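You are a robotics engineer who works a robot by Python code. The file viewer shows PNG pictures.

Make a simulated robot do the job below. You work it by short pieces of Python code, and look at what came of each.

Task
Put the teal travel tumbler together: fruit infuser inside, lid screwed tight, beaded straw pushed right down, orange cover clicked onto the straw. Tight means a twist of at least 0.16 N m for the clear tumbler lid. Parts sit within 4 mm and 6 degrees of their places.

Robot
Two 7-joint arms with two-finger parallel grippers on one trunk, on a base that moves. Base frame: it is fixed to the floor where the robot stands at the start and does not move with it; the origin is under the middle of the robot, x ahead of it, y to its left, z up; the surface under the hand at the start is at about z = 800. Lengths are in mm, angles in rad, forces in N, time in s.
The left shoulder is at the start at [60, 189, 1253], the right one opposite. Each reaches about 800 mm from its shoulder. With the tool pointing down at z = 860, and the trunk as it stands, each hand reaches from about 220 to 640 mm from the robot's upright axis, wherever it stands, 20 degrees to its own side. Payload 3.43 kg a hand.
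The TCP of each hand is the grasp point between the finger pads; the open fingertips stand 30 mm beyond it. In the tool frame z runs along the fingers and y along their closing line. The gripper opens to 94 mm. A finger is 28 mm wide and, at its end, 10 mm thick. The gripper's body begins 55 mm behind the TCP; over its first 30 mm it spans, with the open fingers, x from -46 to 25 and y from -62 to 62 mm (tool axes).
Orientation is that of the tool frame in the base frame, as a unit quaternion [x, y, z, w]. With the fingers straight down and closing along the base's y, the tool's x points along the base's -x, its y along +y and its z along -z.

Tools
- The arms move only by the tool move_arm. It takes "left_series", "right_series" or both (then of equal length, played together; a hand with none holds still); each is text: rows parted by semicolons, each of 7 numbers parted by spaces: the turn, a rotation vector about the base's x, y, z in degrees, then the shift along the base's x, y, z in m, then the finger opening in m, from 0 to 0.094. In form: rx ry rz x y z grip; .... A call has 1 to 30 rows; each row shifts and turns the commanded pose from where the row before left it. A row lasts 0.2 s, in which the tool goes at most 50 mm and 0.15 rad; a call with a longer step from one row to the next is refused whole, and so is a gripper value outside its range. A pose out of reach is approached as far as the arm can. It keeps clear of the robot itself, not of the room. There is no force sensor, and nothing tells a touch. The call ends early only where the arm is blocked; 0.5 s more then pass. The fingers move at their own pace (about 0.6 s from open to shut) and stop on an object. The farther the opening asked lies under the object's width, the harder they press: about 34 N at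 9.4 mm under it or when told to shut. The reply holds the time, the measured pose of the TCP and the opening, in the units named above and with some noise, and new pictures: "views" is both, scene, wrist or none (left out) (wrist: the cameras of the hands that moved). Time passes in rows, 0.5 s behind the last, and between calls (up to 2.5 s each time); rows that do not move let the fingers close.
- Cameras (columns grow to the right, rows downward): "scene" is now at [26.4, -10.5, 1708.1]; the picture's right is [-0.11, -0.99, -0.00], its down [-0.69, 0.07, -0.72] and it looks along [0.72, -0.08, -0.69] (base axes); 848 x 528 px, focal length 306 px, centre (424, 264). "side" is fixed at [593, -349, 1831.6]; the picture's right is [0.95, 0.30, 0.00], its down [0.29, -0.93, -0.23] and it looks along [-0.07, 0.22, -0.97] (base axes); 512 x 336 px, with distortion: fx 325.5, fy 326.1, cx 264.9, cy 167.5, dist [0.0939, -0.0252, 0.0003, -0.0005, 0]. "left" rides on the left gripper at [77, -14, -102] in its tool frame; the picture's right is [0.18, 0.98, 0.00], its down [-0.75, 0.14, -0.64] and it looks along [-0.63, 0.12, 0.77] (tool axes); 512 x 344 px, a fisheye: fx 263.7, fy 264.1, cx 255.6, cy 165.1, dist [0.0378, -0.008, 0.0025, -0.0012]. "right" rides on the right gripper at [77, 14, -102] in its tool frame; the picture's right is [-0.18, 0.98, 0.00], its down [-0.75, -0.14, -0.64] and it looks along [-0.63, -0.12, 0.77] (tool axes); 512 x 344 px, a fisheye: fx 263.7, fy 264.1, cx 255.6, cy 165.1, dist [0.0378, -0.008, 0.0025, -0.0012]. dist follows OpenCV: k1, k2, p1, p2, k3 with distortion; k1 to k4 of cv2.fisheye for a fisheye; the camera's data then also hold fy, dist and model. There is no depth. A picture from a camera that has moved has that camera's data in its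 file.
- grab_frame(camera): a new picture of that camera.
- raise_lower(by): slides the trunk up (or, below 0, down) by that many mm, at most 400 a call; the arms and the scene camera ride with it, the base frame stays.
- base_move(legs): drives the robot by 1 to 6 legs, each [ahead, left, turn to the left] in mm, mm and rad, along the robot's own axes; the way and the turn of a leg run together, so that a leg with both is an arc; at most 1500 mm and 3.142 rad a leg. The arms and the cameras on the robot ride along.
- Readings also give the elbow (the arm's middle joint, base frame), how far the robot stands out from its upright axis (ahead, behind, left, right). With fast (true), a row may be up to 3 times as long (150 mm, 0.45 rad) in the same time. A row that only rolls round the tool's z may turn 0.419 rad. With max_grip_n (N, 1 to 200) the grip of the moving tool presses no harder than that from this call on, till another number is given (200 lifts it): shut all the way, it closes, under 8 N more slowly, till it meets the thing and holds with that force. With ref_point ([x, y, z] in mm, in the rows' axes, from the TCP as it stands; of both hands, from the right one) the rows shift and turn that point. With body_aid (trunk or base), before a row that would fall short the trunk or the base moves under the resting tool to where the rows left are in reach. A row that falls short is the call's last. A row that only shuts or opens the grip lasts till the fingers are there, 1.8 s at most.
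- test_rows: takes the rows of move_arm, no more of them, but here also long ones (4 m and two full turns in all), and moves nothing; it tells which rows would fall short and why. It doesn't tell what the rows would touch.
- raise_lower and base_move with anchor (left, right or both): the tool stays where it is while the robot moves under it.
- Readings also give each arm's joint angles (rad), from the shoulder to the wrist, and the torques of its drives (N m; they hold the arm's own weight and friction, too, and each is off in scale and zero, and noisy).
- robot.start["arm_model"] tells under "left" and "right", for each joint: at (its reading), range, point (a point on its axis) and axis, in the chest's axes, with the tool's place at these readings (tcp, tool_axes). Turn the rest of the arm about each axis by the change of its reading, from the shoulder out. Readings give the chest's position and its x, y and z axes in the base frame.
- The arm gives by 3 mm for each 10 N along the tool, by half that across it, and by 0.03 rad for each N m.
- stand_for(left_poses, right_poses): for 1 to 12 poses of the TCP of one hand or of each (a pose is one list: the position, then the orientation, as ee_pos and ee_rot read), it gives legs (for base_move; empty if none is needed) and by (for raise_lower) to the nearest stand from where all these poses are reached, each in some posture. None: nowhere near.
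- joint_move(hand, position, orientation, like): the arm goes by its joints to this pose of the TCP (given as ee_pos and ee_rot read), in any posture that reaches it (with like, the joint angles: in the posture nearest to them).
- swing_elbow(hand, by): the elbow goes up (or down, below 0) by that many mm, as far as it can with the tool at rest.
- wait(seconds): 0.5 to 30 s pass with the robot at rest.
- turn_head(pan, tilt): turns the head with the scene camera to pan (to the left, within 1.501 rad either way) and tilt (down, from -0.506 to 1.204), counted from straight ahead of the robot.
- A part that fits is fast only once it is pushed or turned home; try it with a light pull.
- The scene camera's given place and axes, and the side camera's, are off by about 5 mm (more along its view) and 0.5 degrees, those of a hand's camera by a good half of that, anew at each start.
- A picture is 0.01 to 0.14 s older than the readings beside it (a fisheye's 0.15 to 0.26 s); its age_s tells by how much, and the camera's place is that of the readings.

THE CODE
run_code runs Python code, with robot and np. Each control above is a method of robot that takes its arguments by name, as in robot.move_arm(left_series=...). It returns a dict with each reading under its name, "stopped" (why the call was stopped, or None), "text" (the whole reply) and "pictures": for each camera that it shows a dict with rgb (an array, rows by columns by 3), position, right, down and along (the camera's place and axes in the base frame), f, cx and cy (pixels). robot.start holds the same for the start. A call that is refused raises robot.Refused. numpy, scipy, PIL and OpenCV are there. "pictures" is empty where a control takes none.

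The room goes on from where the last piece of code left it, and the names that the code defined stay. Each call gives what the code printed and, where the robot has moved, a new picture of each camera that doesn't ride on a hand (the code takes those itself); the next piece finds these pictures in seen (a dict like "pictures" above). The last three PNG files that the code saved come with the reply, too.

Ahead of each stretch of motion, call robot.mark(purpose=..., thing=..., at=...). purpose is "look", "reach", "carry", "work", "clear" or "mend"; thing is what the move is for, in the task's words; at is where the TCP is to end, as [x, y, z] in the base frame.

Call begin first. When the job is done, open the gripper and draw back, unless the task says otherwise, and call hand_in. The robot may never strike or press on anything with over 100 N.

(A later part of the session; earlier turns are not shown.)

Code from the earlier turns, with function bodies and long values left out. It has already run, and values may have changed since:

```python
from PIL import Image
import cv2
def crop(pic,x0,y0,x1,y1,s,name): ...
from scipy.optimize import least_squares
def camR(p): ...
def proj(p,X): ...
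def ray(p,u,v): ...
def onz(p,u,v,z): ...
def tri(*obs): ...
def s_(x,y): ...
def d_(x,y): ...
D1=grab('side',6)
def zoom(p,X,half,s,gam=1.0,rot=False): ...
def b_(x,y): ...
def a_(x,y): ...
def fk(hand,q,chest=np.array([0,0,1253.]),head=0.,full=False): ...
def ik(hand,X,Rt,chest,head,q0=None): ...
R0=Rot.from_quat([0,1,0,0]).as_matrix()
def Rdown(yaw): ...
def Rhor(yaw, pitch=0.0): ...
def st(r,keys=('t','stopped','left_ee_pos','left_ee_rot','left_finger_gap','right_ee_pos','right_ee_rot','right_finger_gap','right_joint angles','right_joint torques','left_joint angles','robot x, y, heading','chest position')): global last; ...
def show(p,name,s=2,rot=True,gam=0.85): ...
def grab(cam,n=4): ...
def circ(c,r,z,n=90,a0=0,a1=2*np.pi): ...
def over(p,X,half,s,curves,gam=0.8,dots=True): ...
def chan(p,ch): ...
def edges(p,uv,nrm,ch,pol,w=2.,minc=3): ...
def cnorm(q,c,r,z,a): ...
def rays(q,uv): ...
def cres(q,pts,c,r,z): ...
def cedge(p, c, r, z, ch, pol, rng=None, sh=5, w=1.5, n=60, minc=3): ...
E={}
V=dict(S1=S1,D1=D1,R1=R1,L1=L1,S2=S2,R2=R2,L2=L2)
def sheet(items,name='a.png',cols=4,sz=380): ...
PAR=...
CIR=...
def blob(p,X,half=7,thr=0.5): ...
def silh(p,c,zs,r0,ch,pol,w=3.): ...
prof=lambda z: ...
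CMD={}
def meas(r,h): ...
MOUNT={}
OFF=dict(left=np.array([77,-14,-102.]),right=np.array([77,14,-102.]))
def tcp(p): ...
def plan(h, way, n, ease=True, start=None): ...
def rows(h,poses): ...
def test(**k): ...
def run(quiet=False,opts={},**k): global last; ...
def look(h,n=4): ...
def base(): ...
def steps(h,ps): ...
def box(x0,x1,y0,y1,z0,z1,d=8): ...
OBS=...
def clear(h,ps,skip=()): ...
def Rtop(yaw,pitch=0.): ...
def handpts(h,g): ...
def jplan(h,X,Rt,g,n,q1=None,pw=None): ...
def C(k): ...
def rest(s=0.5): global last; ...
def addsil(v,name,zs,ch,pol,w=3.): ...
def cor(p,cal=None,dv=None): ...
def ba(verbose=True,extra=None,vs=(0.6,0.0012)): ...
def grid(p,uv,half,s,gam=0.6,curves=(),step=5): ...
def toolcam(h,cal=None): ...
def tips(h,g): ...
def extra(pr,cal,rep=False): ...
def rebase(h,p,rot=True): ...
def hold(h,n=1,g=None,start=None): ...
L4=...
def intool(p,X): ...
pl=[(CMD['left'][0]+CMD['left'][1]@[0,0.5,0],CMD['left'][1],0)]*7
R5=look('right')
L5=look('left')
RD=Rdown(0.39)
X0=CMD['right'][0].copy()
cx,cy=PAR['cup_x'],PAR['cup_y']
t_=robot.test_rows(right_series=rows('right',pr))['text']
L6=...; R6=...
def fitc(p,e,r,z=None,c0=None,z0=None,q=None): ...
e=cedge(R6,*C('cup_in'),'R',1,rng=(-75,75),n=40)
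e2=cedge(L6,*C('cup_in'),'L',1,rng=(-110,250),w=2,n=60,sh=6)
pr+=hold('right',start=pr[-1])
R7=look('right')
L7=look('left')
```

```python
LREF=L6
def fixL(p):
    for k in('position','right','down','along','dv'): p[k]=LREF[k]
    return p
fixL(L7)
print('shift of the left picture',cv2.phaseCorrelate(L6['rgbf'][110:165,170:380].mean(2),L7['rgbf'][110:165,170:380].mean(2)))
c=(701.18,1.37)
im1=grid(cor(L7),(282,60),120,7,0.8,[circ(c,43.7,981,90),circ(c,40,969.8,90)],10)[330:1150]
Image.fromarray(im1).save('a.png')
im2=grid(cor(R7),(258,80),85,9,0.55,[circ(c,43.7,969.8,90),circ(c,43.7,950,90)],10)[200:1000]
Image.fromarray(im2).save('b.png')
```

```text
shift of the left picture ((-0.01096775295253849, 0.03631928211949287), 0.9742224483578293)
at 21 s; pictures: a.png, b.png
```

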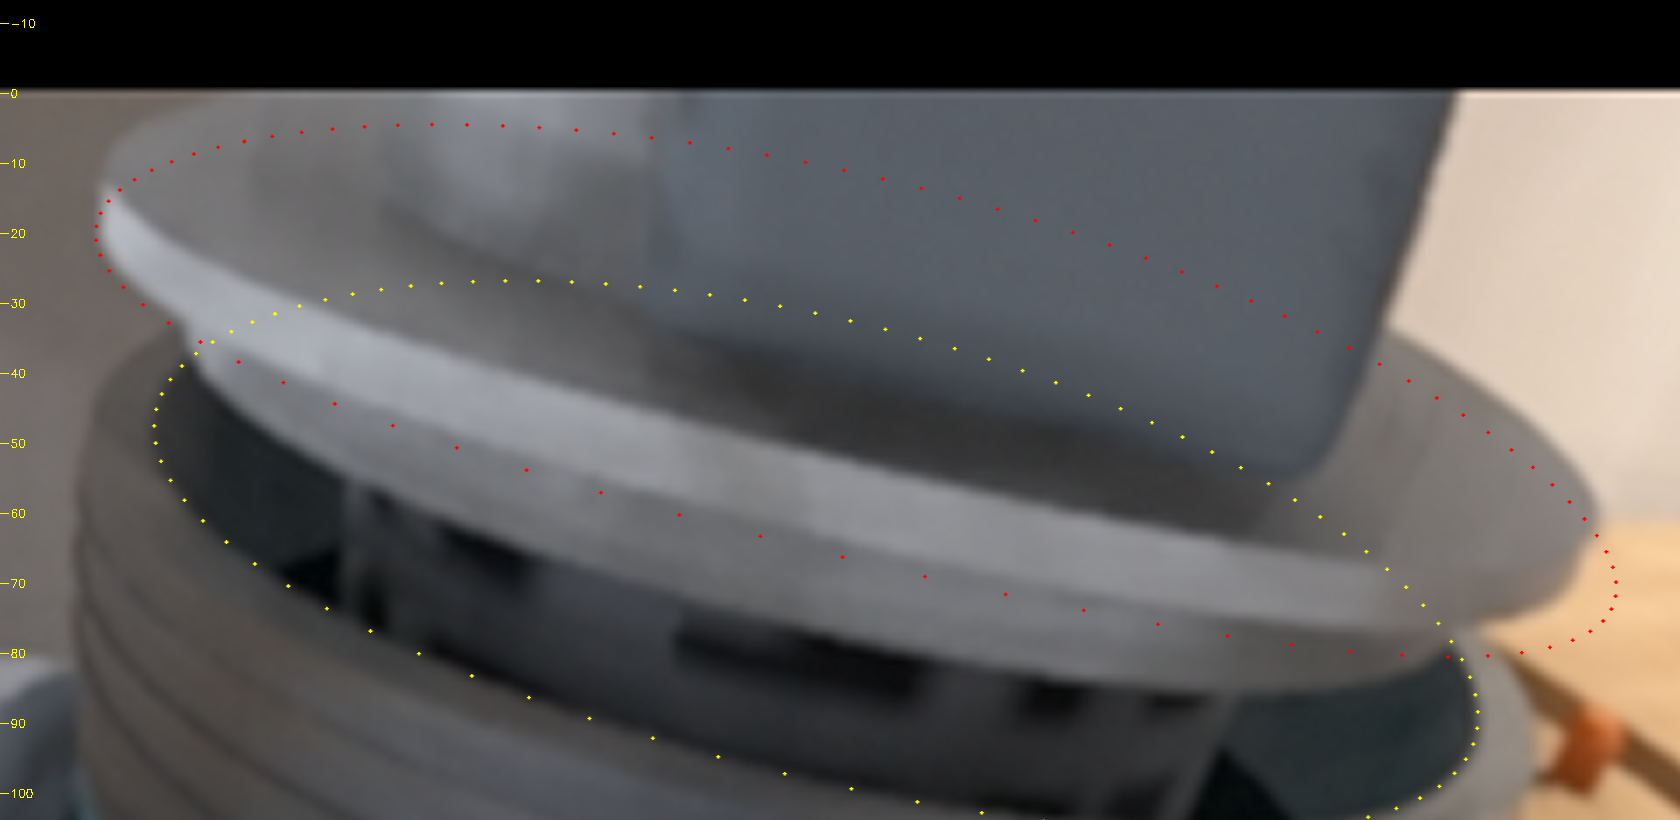

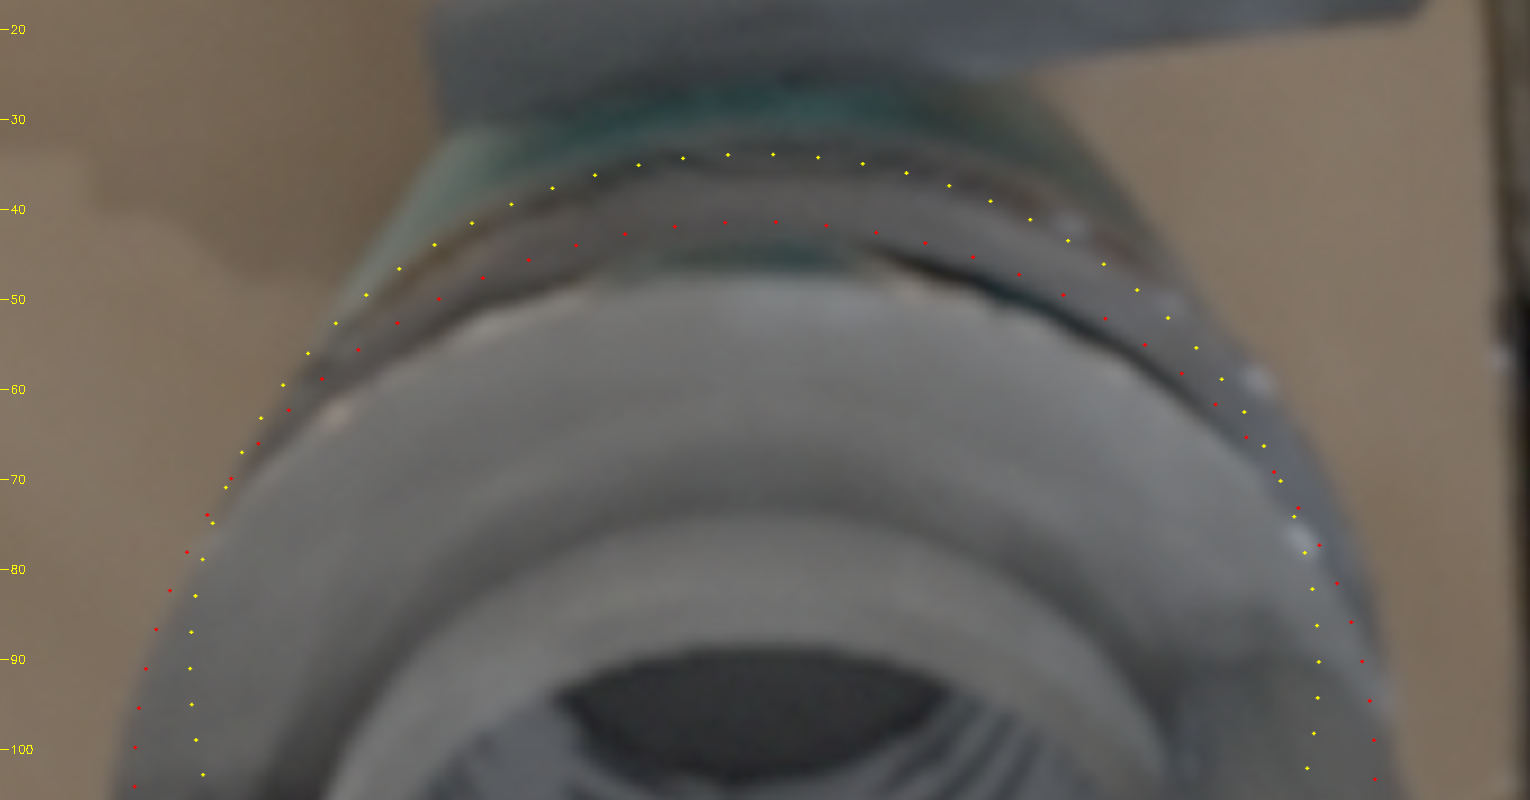

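```python
def zp(pts,x0,y0,s,oy=0): a=np.array(pts,float); return np.c_[x0+(a[:,0]+.5)/s-.5,y0+(a[:,1]+oy+.5)/s-.5]
q=cor(L7)
top=zp([(130,212),(200,268),(400,357),(600,420),(800,470),(1000,517),(1200,552),(1400,570),(1550,565),(1598,520),(1520,420),(1400,335),(110,150),(180,108)],162,-60,7,330)
bot=zp([(110,255),(200,330),(400,415),(600,483),(800,540),(1000,585),(1200,618),(1400,628),(1530,612)],162,-60,7,330)
spg=zp([(205,378),(300,447),(500,545),(700,605),(900,655),(1100,688),(1300,694),(1420,675)],162,-60,7,330)
xt,_=fitc(L7,top,43.7,None,c,984); print(xt,_)
top=cedge(L7,xt[:2],43.7,xt[2],'L',0,rng=(-130,130),sh=0,w=1.5,n=70); xt,_=fitc(L7,top,43.7,None,c,984); print('top',xt,_)
xb,_=fitc(L7,bot,43.7,None,c,981); bot=cedge(L7,xb[:2],43.7,xb[2],'L',0,rng=(-62,62),sh=0,w=1.5); print('bot',fitc(L7,bot,43.7,None,c,984))
s=least_squares(lambda x:cres(q,spg,xt[:2],x[0],x[1]),[38,976]); print('spigot r,z',s.x,s.fun)
for rr in(43.2,43.7,44.2): print(rr,fitc(L7,top,rr,None,c,984))
# right view: rim and held collar in the same frame
qr=cor(R7); e=cedge(R7,(699.5,3),43.7,950,'GR',1,rng=(-50,50),sh=4,n=30); print('band in R7',fitc(R7,e,43.7,949.8,c))
ec=cedge(R7,R7['tcp'][:2],25.6,R7['tcp'][2]-19,'L',1,rng=(-100,100),sh=3); print('collar in R7',fitc(R7,ec,25.6,None,c,992),R7['tcp'])
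ec=cedge(R5,R5['tcp'][:2],25.6,R5['tcp'][2]-19,'L',1,rng=(-120,120),sh=3); x,_=fitc(R5,ec,25.6,None,(604,-400),896); print('collar in tool (R5)',intool(R5,x),_)
E['R7','hole']=cedge(R7,*C('hole'),'L',1,n=20,w=1); V['R7']=R7; print('R7 hole',fitc(R7,E['R7','hole'],6.2,848.3,(867,-116)))
Image.fromarray(grid(q,(282,60),120,7,0.8,[top,bot,circ(xt[:2],43.7,xt[2]),circ(xt[:2],*s.x)],10)[330:1150]).save('a.png')
```

```text
[703.07  -0.84 983.21] 1.1497310843282496
top [703.13  -1.16 983.56] 0.18492530445245425
bot (array([703.2 ,  -1.88, 980.34]), 0.1495184410924806)
spigot r,z [ 38.75 974.39] [-0.63 -1.18  0.17 -0.06  0.36  0.43 -0.    0.97]
43.2 (array([702.8 ,   0.08, 983.8 ]), 0.18492539724906346)
43.7 (array([703.13,  -1.16, 983.56]), 0.18492530445245425)
44.2 (array([703.45,  -2.39, 983.31]), 0.1849261626435261)
band in R7 (array([698.67,   3.24]), 0.2491310373815594)
collar in R7 (array([703.13,   1.67, 988.98]), 0.39190509220413267) [ 700.64    1.37 1011.53]
collar in tool (R5) [-0.33  0.12 17.4 ] 0.1710742388771757
R7 hole (array([ 862.51, -113.11]), 0.18742607445078355)
at 21 s; pictures: a.png
```

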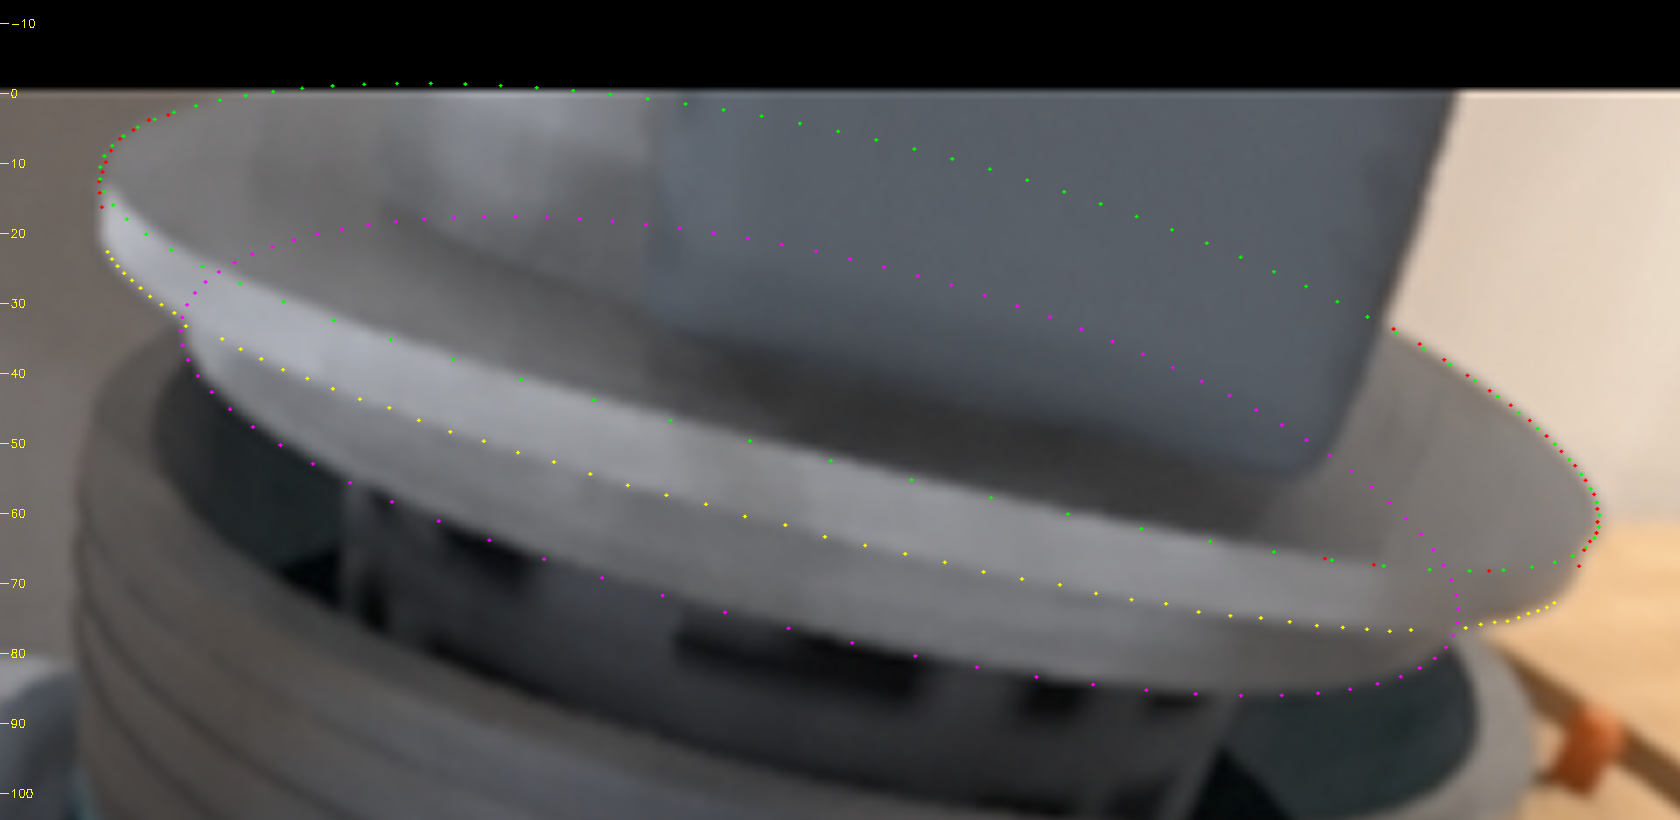

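```python
X0=CMD['right'][0].copy(); dxy=np.array([-1.7,2.1,0])
pr=[(X0+dxy*.7+[0,0,-1],RD,0),(X0+dxy+[0,0,-2.5],RD,0),(X0+dxy+[0,0,-5],RD,0),(X0+dxy+[0,0,-8],RD,0),(X0+dxy+[0,0,-10],RD,0),(X0+dxy+[0,0,-11],RD,0)]; pr+=hold('right',start=pr[-1])
r=run(right=pr); R8=look('right'); L8=fixL(look('left'))
def flangeL(p,z0=973):
    q=cor(p); x=np.array([*c,z0])
    for sh in(4,0):
        e=cedge(p,x[:2],43.7,x[2],'L',0,rng=(-130,130),sh=sh,w=1.5,n=80,minc=1.5); x,rms=fitc(p,e,43.7,None,c,z0)
    print('flange top',x,rms); return x,e
x,e=flangeL(L8)
Image.fromarray(grid(cor(L8),(282,80),120,7,0.8,[e],10)[330:1250]).save('a.png'); show(R8,'b.png')
```

```text
t 22.8 stopped None chest z 1295.2
right cmd [ 700.6    2.6 1002. ] err [-2.2 -2.5  2.4] rot err [ 0.   0.  -0.2] gap 56.7 
  q [0.293, 0.689, 0.377, 1.838, -0.003, 0.236, -0.286] tq [0.02, -10.36, -5.58, -1.64, -0.08, -0.29, -0.22]
right cam-tcp [ 699.6    2.8 1004.3] minus cmd [-0.9  0.2  2.3] rot [ 0.02 -0.09 -0.15]
left cam-tcp [695.7  12.6 927.9] minus cmd [-0.3  1.1  0.9] rot [ 0.23  0.05 -0.15]
flange top [701.39   1.04 972.49] 0.316063530868501
at 23 s; pictures: scene, side, a.png, b.png
```

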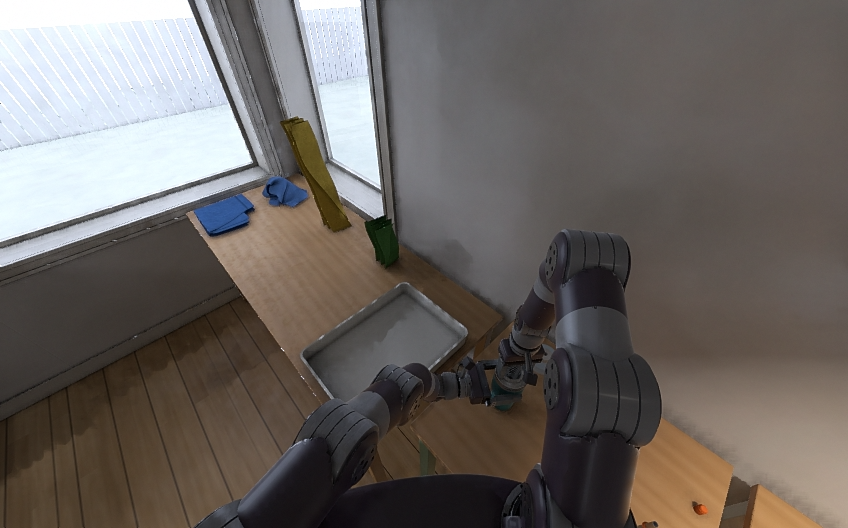

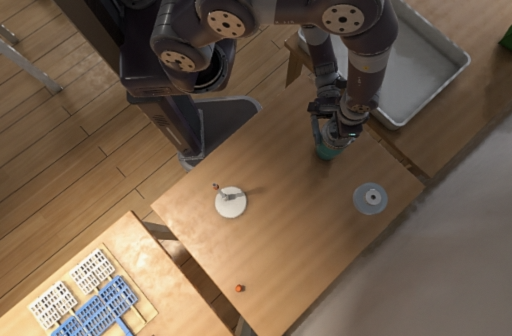

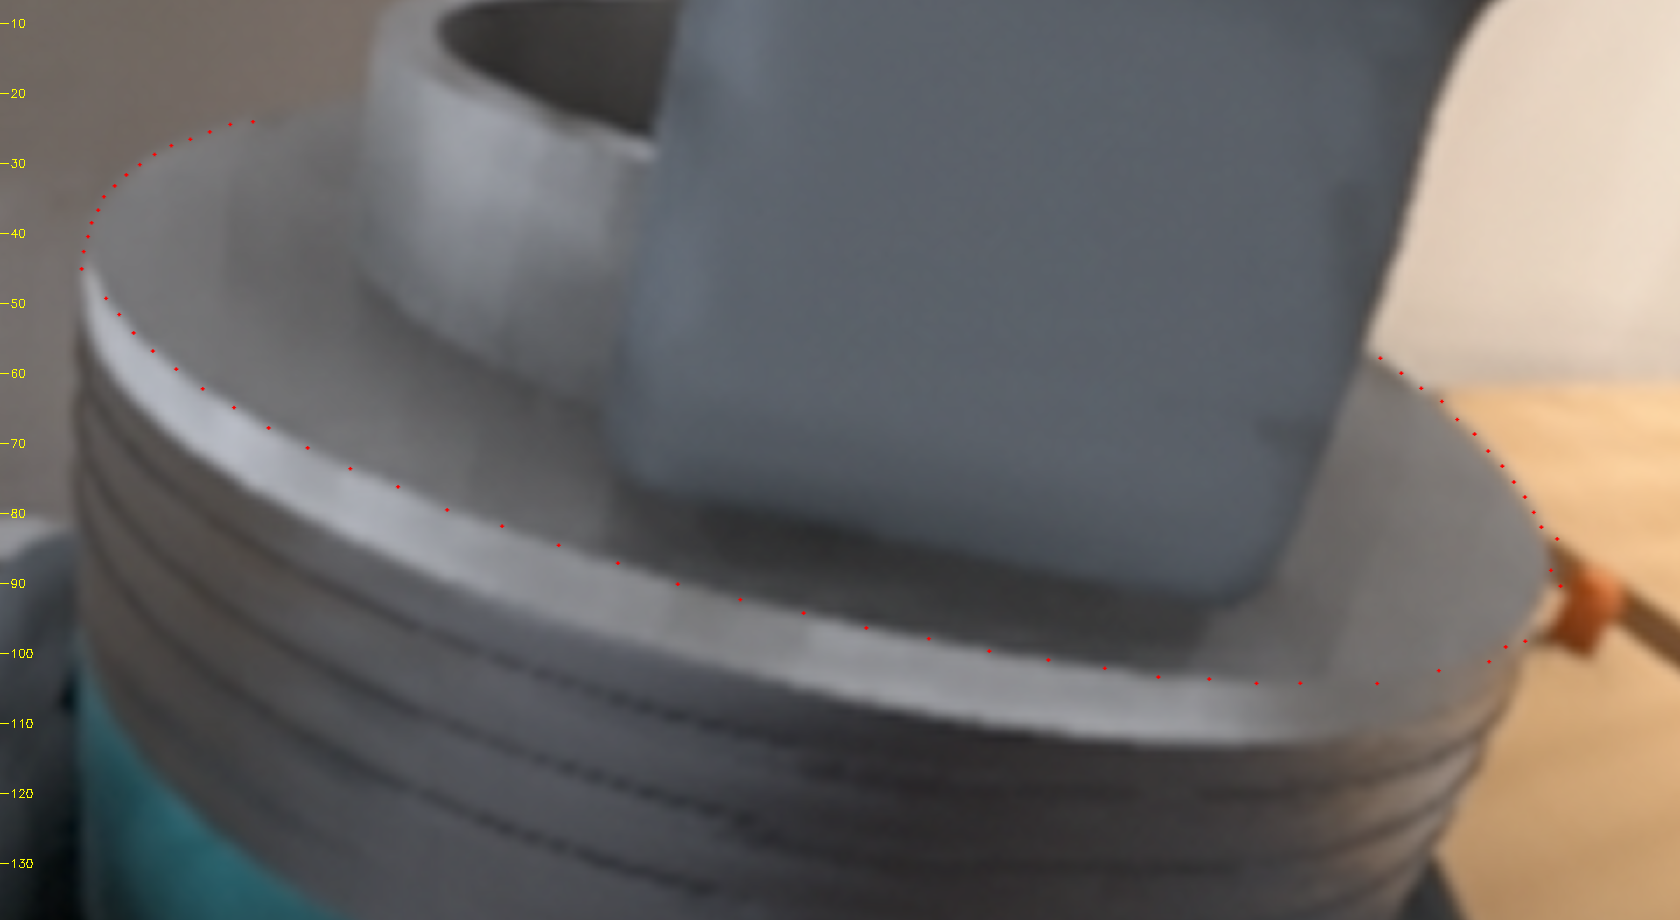

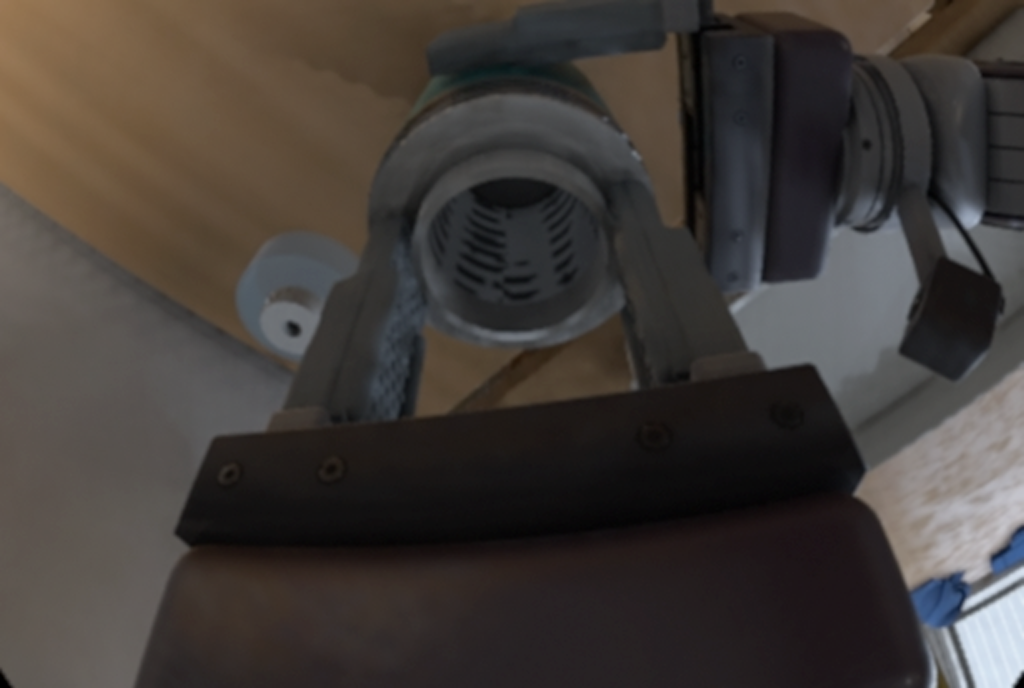

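```python
print('tab dir',[np.degrees(np.arctan2(*(onz(cor(p),*uv,847)[:2]-onz(cor(p),*h,848.3)[:2])[::-1])).round() for p,uv,h in((D1,(190+(910+.5)/5-.5,100+(448+.5)/5-.5),(190+(917+.5)/5-.5,100+(486+.5)/5-.5)),)])
# commanded frame of the right hand -> fitted frame
CMD['right'][0]=CMD['right'][0]+[0.5,-1.8,2.0]
OBS['cup']=(701.2,1.4,44,986.5); OBS.pop('inf'); OBS['lid']=(867.7,-115.9,51,849)
X0=CMD['right'][0].copy(); YLID=1.3; RL=Rdown(YLID); lx,ly=PAR['lid_x'],PAR['lid_y']
p1=hold('right',2,g=70)
p2=plan('right',[(X0+[0,0,28],RD,70),((785,-58,1030),Rdown(0.8),70),((lx-4,ly+3,950),Rdown(1.22),68),((lx,ly,915),RL,66)],15,start=p1[-1])
p2+=hold('right',start=p2[-1]); steps('right',p1+p2); clear('right',p2[1:])
t_=robot.test_rows(right_series=rows('right',p1+p2+[((lx,ly,864),RL,66)]))['text']; print(t_)
if 'every row is in reach' in t_:
    robot.mark(purpose='reach',thing='clear tumbler lid',at=[868,-116,865])
    r=run(right=p1+p2); R9=look('right'); L9=fixL(look('left')); show(R9,'a.png'); show(L9,'b.png'); flangeL(L9)
```

```text
tab dir [np.float64(112.0)]
max step 27.9 0.082
right clearance {'cup': (-12.5, 0), 'straw': (257.8, 0), 'lid': (36.0, 14), 'cover': (402.3, 14), 'table': (84.0, 14), 'wall': (8.8, 15)}
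every row is in reach
t 26.9 stopped None chest z 1295.1
right cmd [ 867.7 -115.9  915. ] err [-0.2  0.6 -3.1] rot err [-0.07  0.09 -0.01] gap 65.8 
  q [0.546, 1.435, 0.068, 0.894, -0.002, 0.744, -1.456] tq [0.9, -17.44, -9.44, -4.04, -0.11, -0.07, -0.2]
right cam-tcp [ 867.6 -112.7  911.3] minus cmd [-0.1  3.2 -3.7] rot [0.03 0.03 0.24]
left cam-tcp [695.7  12.6 927.9] minus cmd [-0.3  1.1  0.9] rot [ 0.26  0.07 -0.14]
flange top [701.48   0.89 972.48] 0.3191279279134652
at 27 s; pictures: scene, side, a.png, b.png
```

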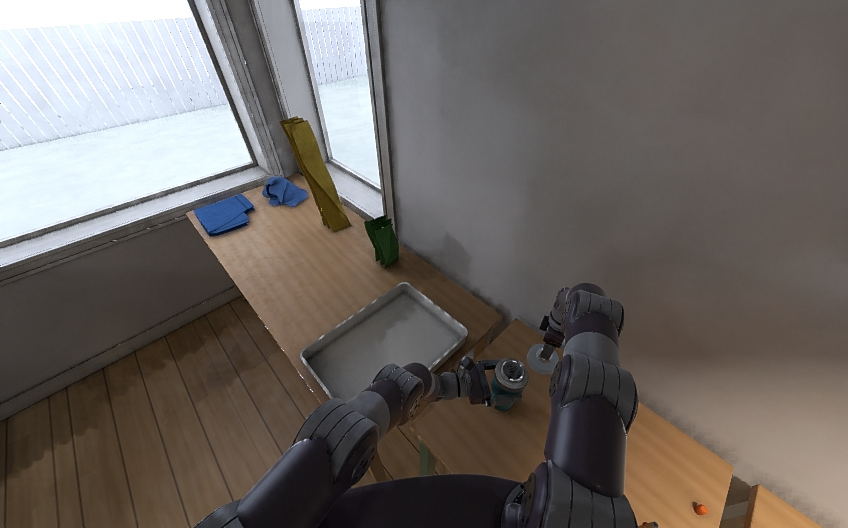

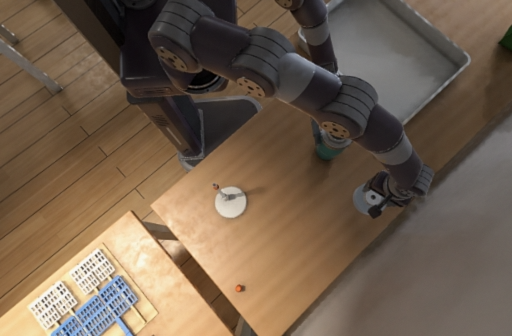

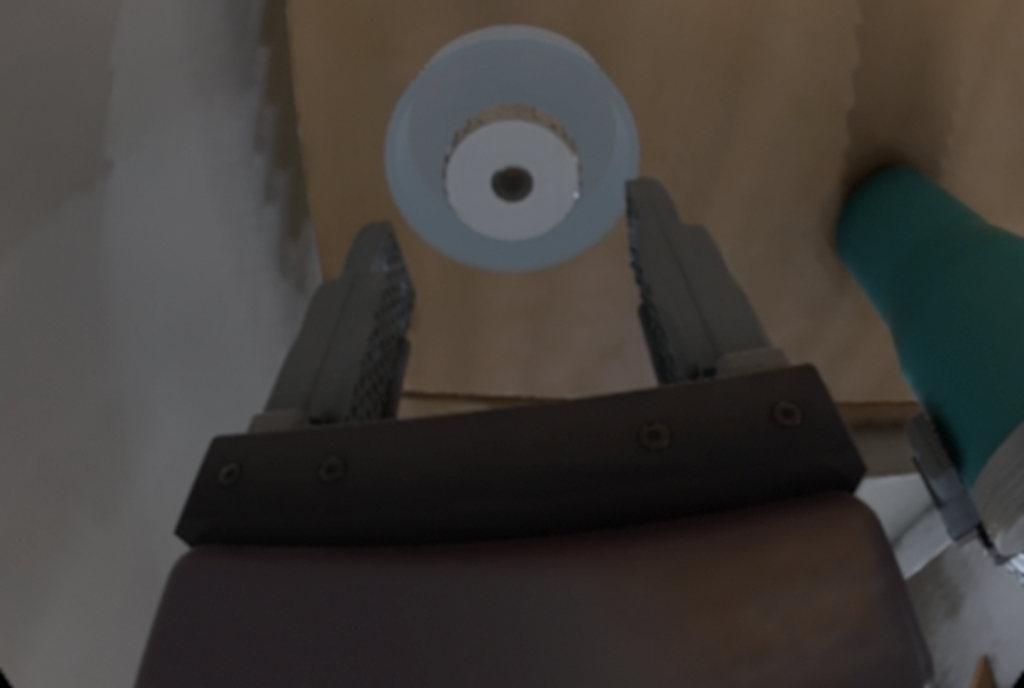

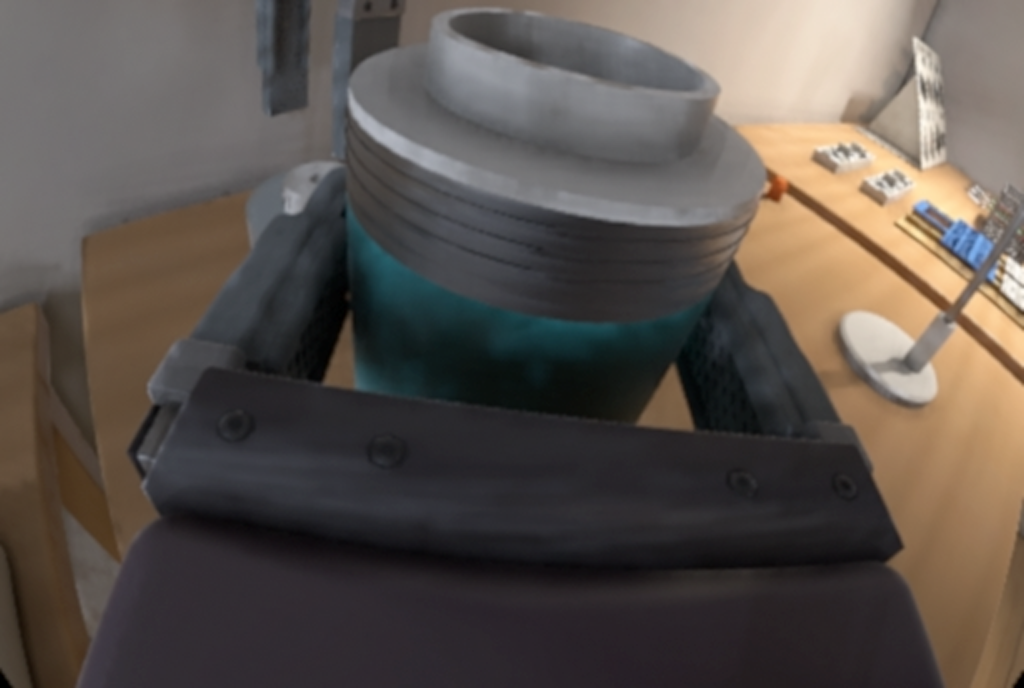

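```python
R9=look('right',8); V['R9']=R9
E['R9','hole']=cedge(R9,*C('hole'),'L',1,n=30,w=1,sh=8); E['R9','knob']=cedge(R9,*C('knob'),'R',-1,rng=(80,280),n=40,sh=8)
e=cedge(R9,*C('knob'),'B',-1,rng=(-80,80),n=30,sh=8); E['R9','knob']=np.vstack([E['R9','knob'],e])
PAR.update(lidtop_r=50,lidtop_z=833,lidbot_r=50,lidbot_z=802.5); CIR['lidtop']=('lid','lidtop_r','lidtop_z'); CIR['lidbot']=('lid','lidtop_r','lidbot_z'); PAR.pop('lidbot_r')
for v,rg in(('R9',(105,240)),('R2',(100,260)),('R6',(180,250)),('S2',(110,250)),('S1',(110,250))): E[v,'lidtop']=cedge(V[v],*C('lidtop'),'BR',-1,rng=rg,n=30,sh=8 if v=='R9' else 3)
for v,rg in(('R9',(-35,35)),('R2',(-60,60)),('R7',(-30,50)),('S2',(-70,70)),('S1',(-70,70)),('L3',(0,35))): E[v,'lidbot']=cedge(V[v],*C('lidbot'),'BR',-1,rng=rg,n=20,sh=8 if v=='R9' else 3)
E['R6','cup_in']=cedge(R6,*C('cup_in'),'R',1,rng=(-75,75),n=40)
E['R7','band']=cedge(R7,(699.5,3),43.7,950,'GR',1,rng=(-50,50),sh=4,n=30)
ba(extra=extra,vs=(1.3,0.0015),verbose=False)
print('knob in tool',intool(R9,(PAR['lid_x'],PAR['lid_y'],PAR['knob_z'])))
lc=C('knob')[0]
its=[over(cor(R9),(*lc,835),70,6,[E['R9','knob'],E['R9','hole'],E['R9','lidtop'],E['R9','lidbot'],circ(lc,23.5,PAR['lidtop_z'],40),circ(*C('lidtop'),40)],0.6),
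over(cor(R8),(*lc,830),40,10,[],0.6)]
sheet(its,cols=2,sz=800)
```

```text
right cam-tcp [ 867.6 -112.7  911.3] minus cmd [-0.1  3.2 -3.7] rot [0.03 0.03 0.24]
cup_x 700.2(0.6); cup_y 2.3(0.5); lid_x 866.9(0.8); lid_y -114.9(0.6); inf_x 603.6(0.8); inf_y -400.0(0.6); stand_x 456.2(0.7); stand_y -254.2(0.6); cup_in_r 40.1(0.1); cup_in_z 969.6(0.8); knob_r 23.0(0.1); knob_z 848.2(0.9); hole_r 6.5(0.1); flange_r 43.7(0.2); flange_z 883.3(1.0); col_in_r 25.6(0.1); col_in_z 896.6(1.0); stand_r 49.7(0.2); stand_z 808.9(0.9); cover_x 561.8(1.5); cover_y -484.9(1.1); cover_z 810.4(2.5); bead_x 437.7(0.9); bead_y -248.7(0.8); bead_z 1018.4(1.1); band_r 43.6(0.2); band_z 949.6(0.8); cupw_r 42.9(0.1); f_c 1.1(0.3); f_w 13.8(0.1); f_z 29.3(0.5); s_x 24.1(0.6); s_z -65.1(0.7); s_y1 40.0(0.5); s_y2 21.9(0.3); lidtop_r 48.3(0.2); lidtop_z 831.7(1.0); lidbot_z 799.9(0.9)
scene [ 0.1 -6.4  4.9] [0.01 0.25 0.11] sd [1.9 1.9 2.2]
side [ 2.9 -1.4 -0.3] [-0.14  0.2   0.11] sd [2.5 2.8 1.8]
left [-3.6  2.   4.1] [ 0.1  -0.14  0.12] sd [0.2 0.4 0.8]
right [-0.6  1.6 -3.5] [-0.32  0.25 -0.11] sd [0.2 0.4 0.9]
{'S1': [-0.1, -0.4, 0.4], 'R1': [0.4, -0.6, 0.4], 'L1': [-0.6, -0.5, -0.2], 'S2': [0.5, 0.5, -0.1], 'R2': [1.2, 1.3, -1.2], 'L2': [-0.0, -0.0, -0.0], 'R3': [-0.7, -0.4, -0.1], 'L3': [-1.7, 1.0, -0.1], 'R4': [0.9, 0.6, 0.7], 'L4': [-1.3, 0.8, -1.4], 'R6': [-0.2, -2.4, -1.5], 'R7': [1.2, -0.6, 2.7], 'R9': [0.3, 0.3, 0.3]}
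knob in tool [ 2.71  0.22 63.33]
at 27 s; pictures: a.png
```

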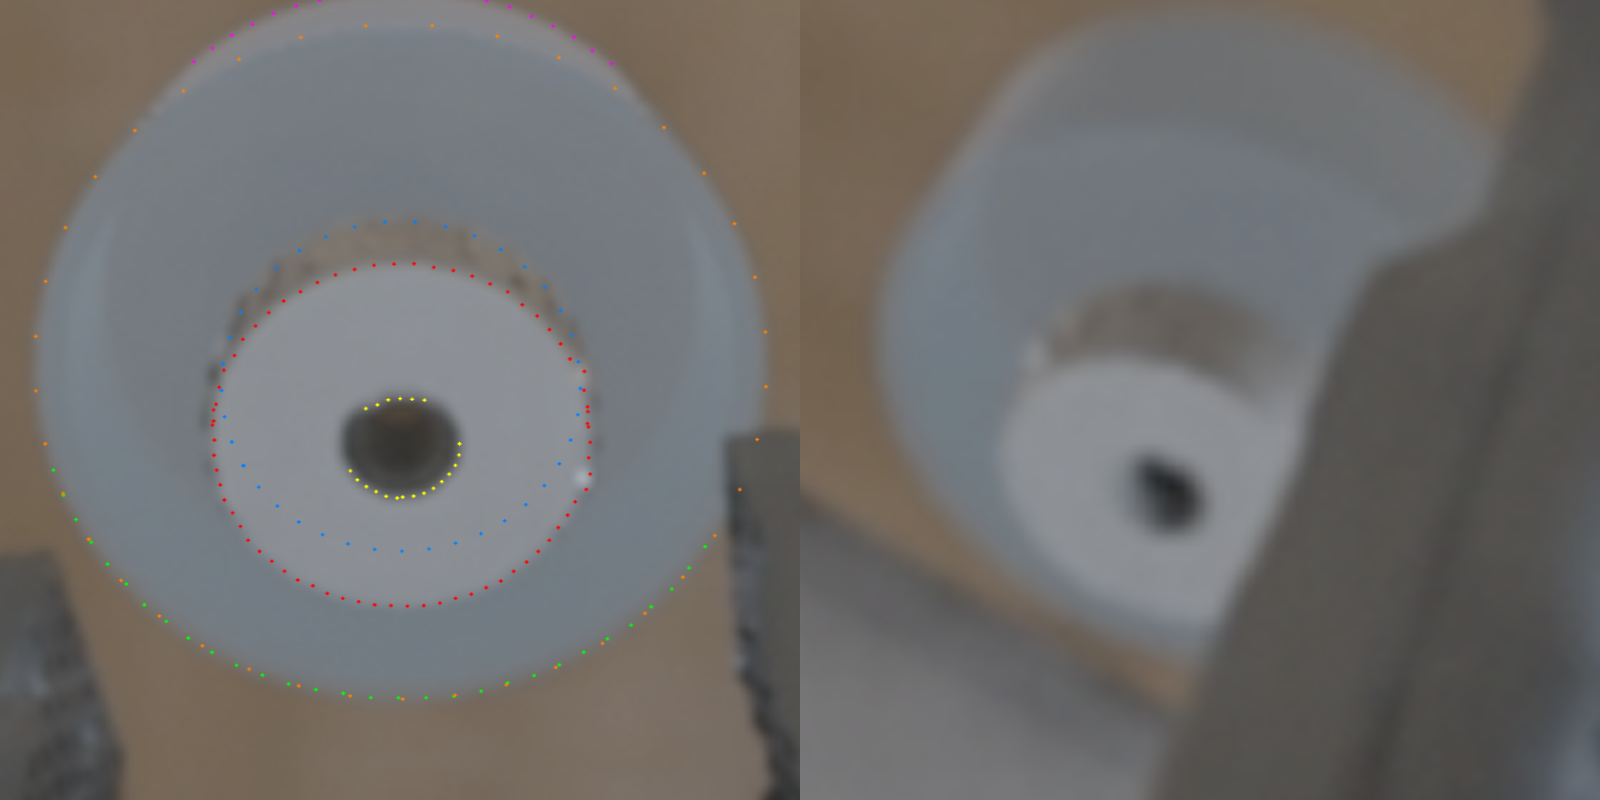

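```python
LREF['dv']=L4['dv']; e2=cedge(L6,*C('cup_in'),'L',1,rng=(-110,250),w=2,n=60,sh=6); CUPL,_=fitc(L6,e2,40.05,None,(701,2),970); c=CUPL[:2]; print('cup in fixed left view',CUPL)
X0=CMD['right'][0].copy(); d=RL@[2.6,0.2,0]
pr=plan('right',[(X0+d+[0,0,-25],RL,62),(X0+d+[0,0,-46.8],RL,60)],6); pr+=hold('right',start=pr[-1])
r=run(right=pr); R10=look('right',8)
def toolview(p):
    q=toolcam(p['cam']); q['rgb']=p['rgb']; q['rgbf']=p['rgbf']; return q
def flipview(p):
    # camera in a frame that rides with the tool: x=-tool x, y=tool y, z=-tool z (z up when the fingers point down)
    q=dict(p); h=p['cam']; q['position']=R0@OFF[h]; q['right'],q['down'],q['along']=MOUNT[h]@R0.T; q['dv']=np.zeros(6); return q
def knobfit(p,g0):
    f=flipview(p); x=np.array(g0,float)
    for sh in(5,0):
        e=np.vstack([cedge(f,x[:2],23,x[2],'B',-1,rng=(-70,70),n=30,sh=sh),cedge(f,x[:2],23,x[2],'R',-1,rng=(125,235),n=30,sh=sh)])
        x,rms=fitc(f,e,PAR['knob_r'],None,x[:2],x[2])
    eh=cedge(f,x[:2],7,x[2],'L',1,n=30,w=1.5,sh=0); s=least_squares(lambda y:cres(cor(f),eh,y[:2],y[2],x[2]),[*x[:2],7])
    print('knob (hand frame, z up)',x,'rms %.2f'%rms,'hole',s.x); return x,f,[e,eh]
x,f,es=knobfit(R10,(0,0,-16))
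Image.fromarray(over(cor(f),x,90,5,es+[circ(x[:2],48.3,x[2]-16.5)],0.6)).save('a.png')
```

```text
cup in fixed left view [700.35   2.43 969.61]
t 28.6 stopped None chest z 1295.1
right cmd [ 866.8 -118.4  868.2] err [-2.   0.7 -2.8] rot err [ 0.    0.   -0.01] gap 60.6 
  q [0.553, 1.606, 0.033, 0.744, 0.0, 0.756, -1.463] tq [0.75, -17.8, -9.89, -3.46, -0.19, -0.11, -0.21]
right cam-tcp [ 865.8 -117.5  866. ] minus cmd [-1.   0.9 -2.2] rot [ 0.01 -0.04  0.29]
knob (hand frame, z up) [  1.44   0.08 -15.98] rms 0.15 hole [ 1.82 -0.16  7.11]
at 29 s; pictures: scene, side, a.png
```

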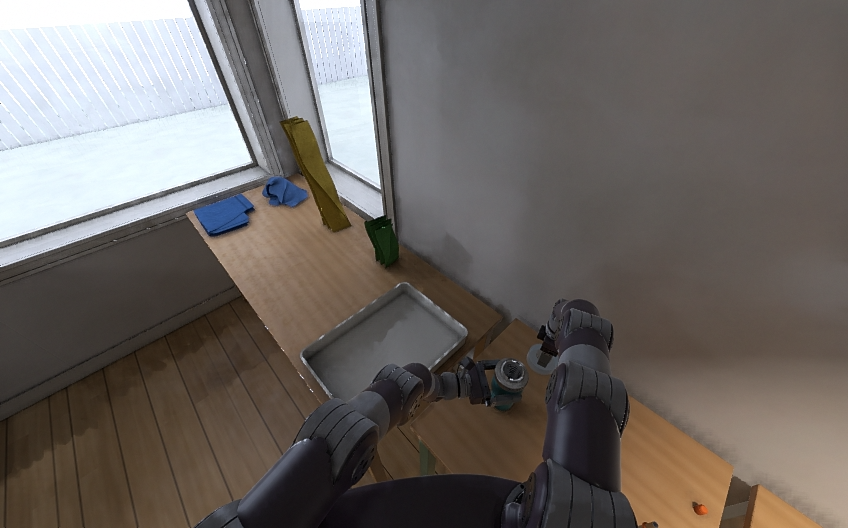

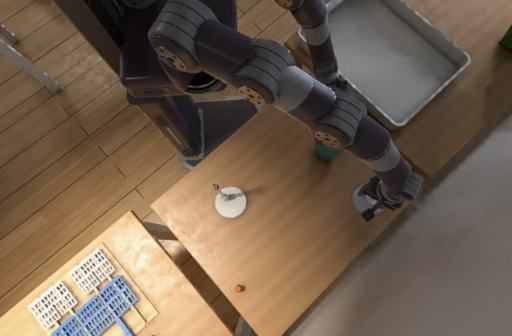

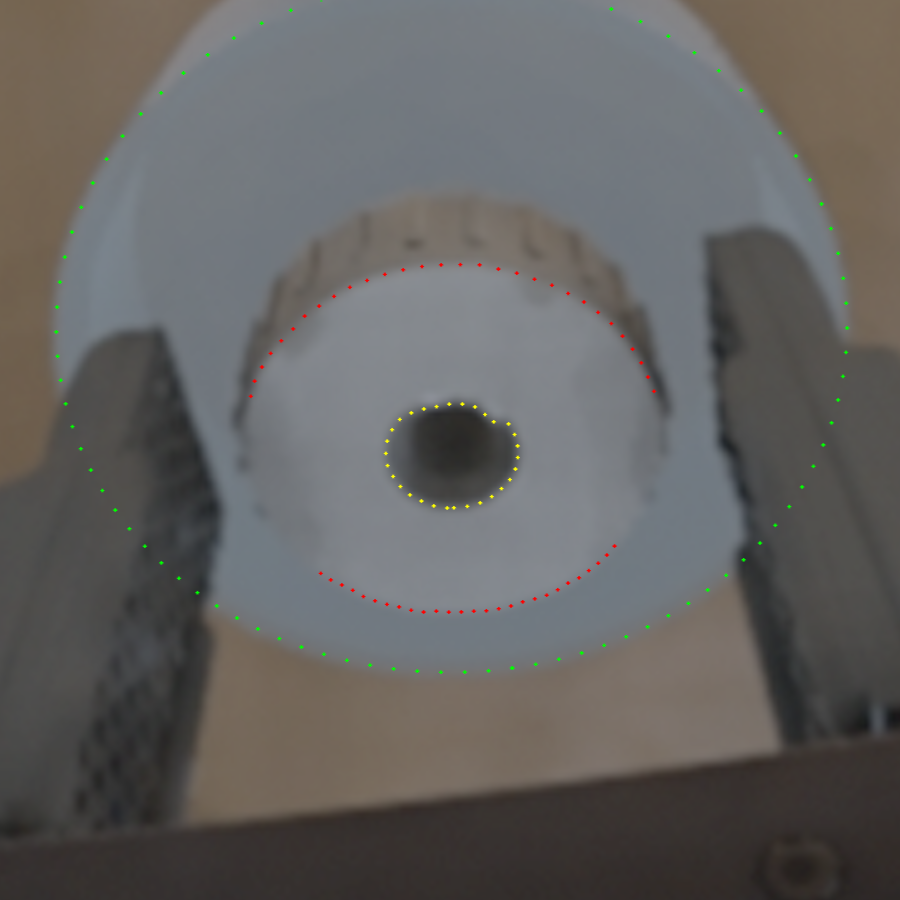

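```python
X0=CMD['right'][0]+RL@[-1.2,0,0]
r=run(right=[(X0,RL,0)]*5,opts=dict(max_grip_n=16)); R11=look('right',6); x,f,es=knobfit(R11,(0,0,-16))
YS=2.92; RS=Rdown(YS); cx,cy=c+[0.3,0.5]
pr=plan('right',[(X0+[0,0,30],Rdown(1.32),0),((835,-92,1010),Rdown(1.7),0),((765,-42,1062),Rdown(2.35),0),((cx,cy,1058),RS,0)],20)
pr+=hold('right',start=pr[-1]); steps('right',pr); clear('right',pr,skip=('lid',))
for X,_,g in pr: 
    d=np.hypot(X[0]-c[0],X[1]-c[1]); print(X.round(),'lid bottom %.0f gap to cup side %.0f'%(X[2]-66,d-48.3-44))
print(robot.test_rows(right_series=rows('right',pr))['text'])
```

```text
t 29.8 stopped None chest z 1295.1
right cmd [ 867.1 -117.2  868.2] err [-2.   0.6 -3.2] rot err [ 0.14 -0.18  0.15] gap 46.0 
  q [0.552, 1.604, 0.035, 0.747, 0.005, 0.752, -1.464] tq [0.5, -17.24, -10.34, -4.09, -0.11, 0.03, -0.17]
right cam-tcp [ 866.7 -115.1  865.4] minus cmd [-0.4  2.1 -2.8] rot [ 0.19 -0.07  0.17]
knob (hand frame, z up) [ -0.15  -0.12 -15.45] rms 0.19 hole [ 0.01 -0.08  7.16]
max step 35.0 0.097
right clearance {'cup': (41.5, 20), 'straw': (283.7, 20), 'cover': (381.8, 0), 'table': (37.2, 0), 'wall': (8.1, 2)}
[ 867. -117.  878.] lid bottom 812 gap to cup side 113
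[ 867. -117.  896.] lid bottom 830 gap to cup side 113
[ 865. -115.  923.] lid bottom 857 gap to cup side 110
[ 857. -109.  957.] lid bottom 891 gap to cup side 100
[ 847. -101.  987.] lid bottom 921 gap to cup side 87
[ 836.  -93. 1008.] lid bottom 942 gap to cup side 74
[ 827.  -86. 1021.] lid bottom 955 gap to cup side 62
[ 817.  -79. 1032.] lid bottom 966 gap to cup side 50
[ 807.  -71. 1042.] lid bottom 976 gap to cup side 37
[ 796.  -64. 1051.] lid bottom 985 gap to cup side 24
[ 785.  -56. 1057.] lid bottom 991 gap to cup side 11
[ 774.  -48. 1061.] lid bottom 995 gap to cup side -3
[ 763.  -41. 1062.] lid bottom 996 gap to cup side -16
[ 753.  -33. 1062.] lid bottom 996 gap to cup side -29
[ 742.  -26. 1062.] lid bottom 996 gap to cup side -42
[ 731.  -18. 1061.] lid bottom 995 gap to cup side -56
[ 720.  -10. 1061.] lid bottom 995 gap to cup side -69
[ 710.   -4. 1060.] lid bottom 994 gap to cup side -81
[ 704.    1. 1059.] lid bottom 993 gap to cup side -88
[ 701.    3. 1058.] lid bottom 992 gap to cup side -92
[ 701.    3. 1058.] lid bottom 992 gap to cup side -92
every row is in reach
at 30 s; pictures: scene, side
```

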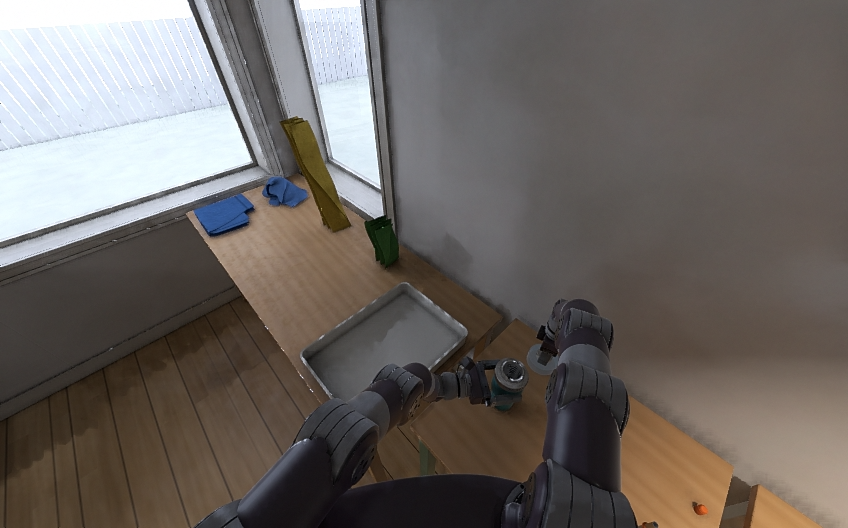

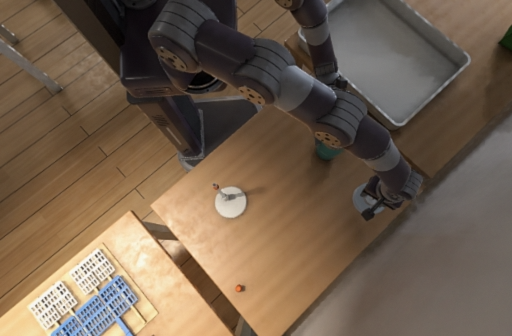

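```python
pr=plan('right',[(X0+[0,0,30],Rdown(1.32),0),((835,-92,1015),Rdown(1.7),0),((765,-42,1068),Rdown(2.35),0),((cx+3,cy-2,1064),Rdown(2.88),0),((cx,cy,1044),RS,0)],22)
pr+=hold('right',start=pr[-1]); steps('right',pr)
robot.mark(purpose='carry',thing='clear tumbler lid',at=[701,2,1025])
r=run(right=pr); R12=look('right',6); L12=fixL(look('left',6)); knobfit(R12,(0,0,-16)); show(R12,'a.png'); show(L12,'b.png')
```

```text
max step 32.9 0.088
t 34.7 stopped None chest z 1295.1
right cmd [ 700.7    2.9 1044. ] err [-2.2  0.2 -2.1] rot err [ 0.34 -0.04 -0.16] gap 46.0 
  q [0.29, 0.548, 0.419, 1.847, 0.014, 0.325, -2.829] tq [1.13, -12.23, -7.76, -2.06, -0.06, -0.16, -0.2]
right cam-tcp [ 697.9    4.4 1042.4] minus cmd [-2.8  1.5 -1.6] rot [ 0.31 -0.03  0.07]
left cam-tcp [695.8  12.6 927.8] minus cmd [-0.2  1.1  0.8] rot [ 0.25  0.05 -0.18]
knob (hand frame, z up) [ -1.37  -0.35 -17.6 ] rms 0.44 hole [-1.7  -0.2   6.81]
at 35 s; pictures: scene, side, a.png, b.png
```

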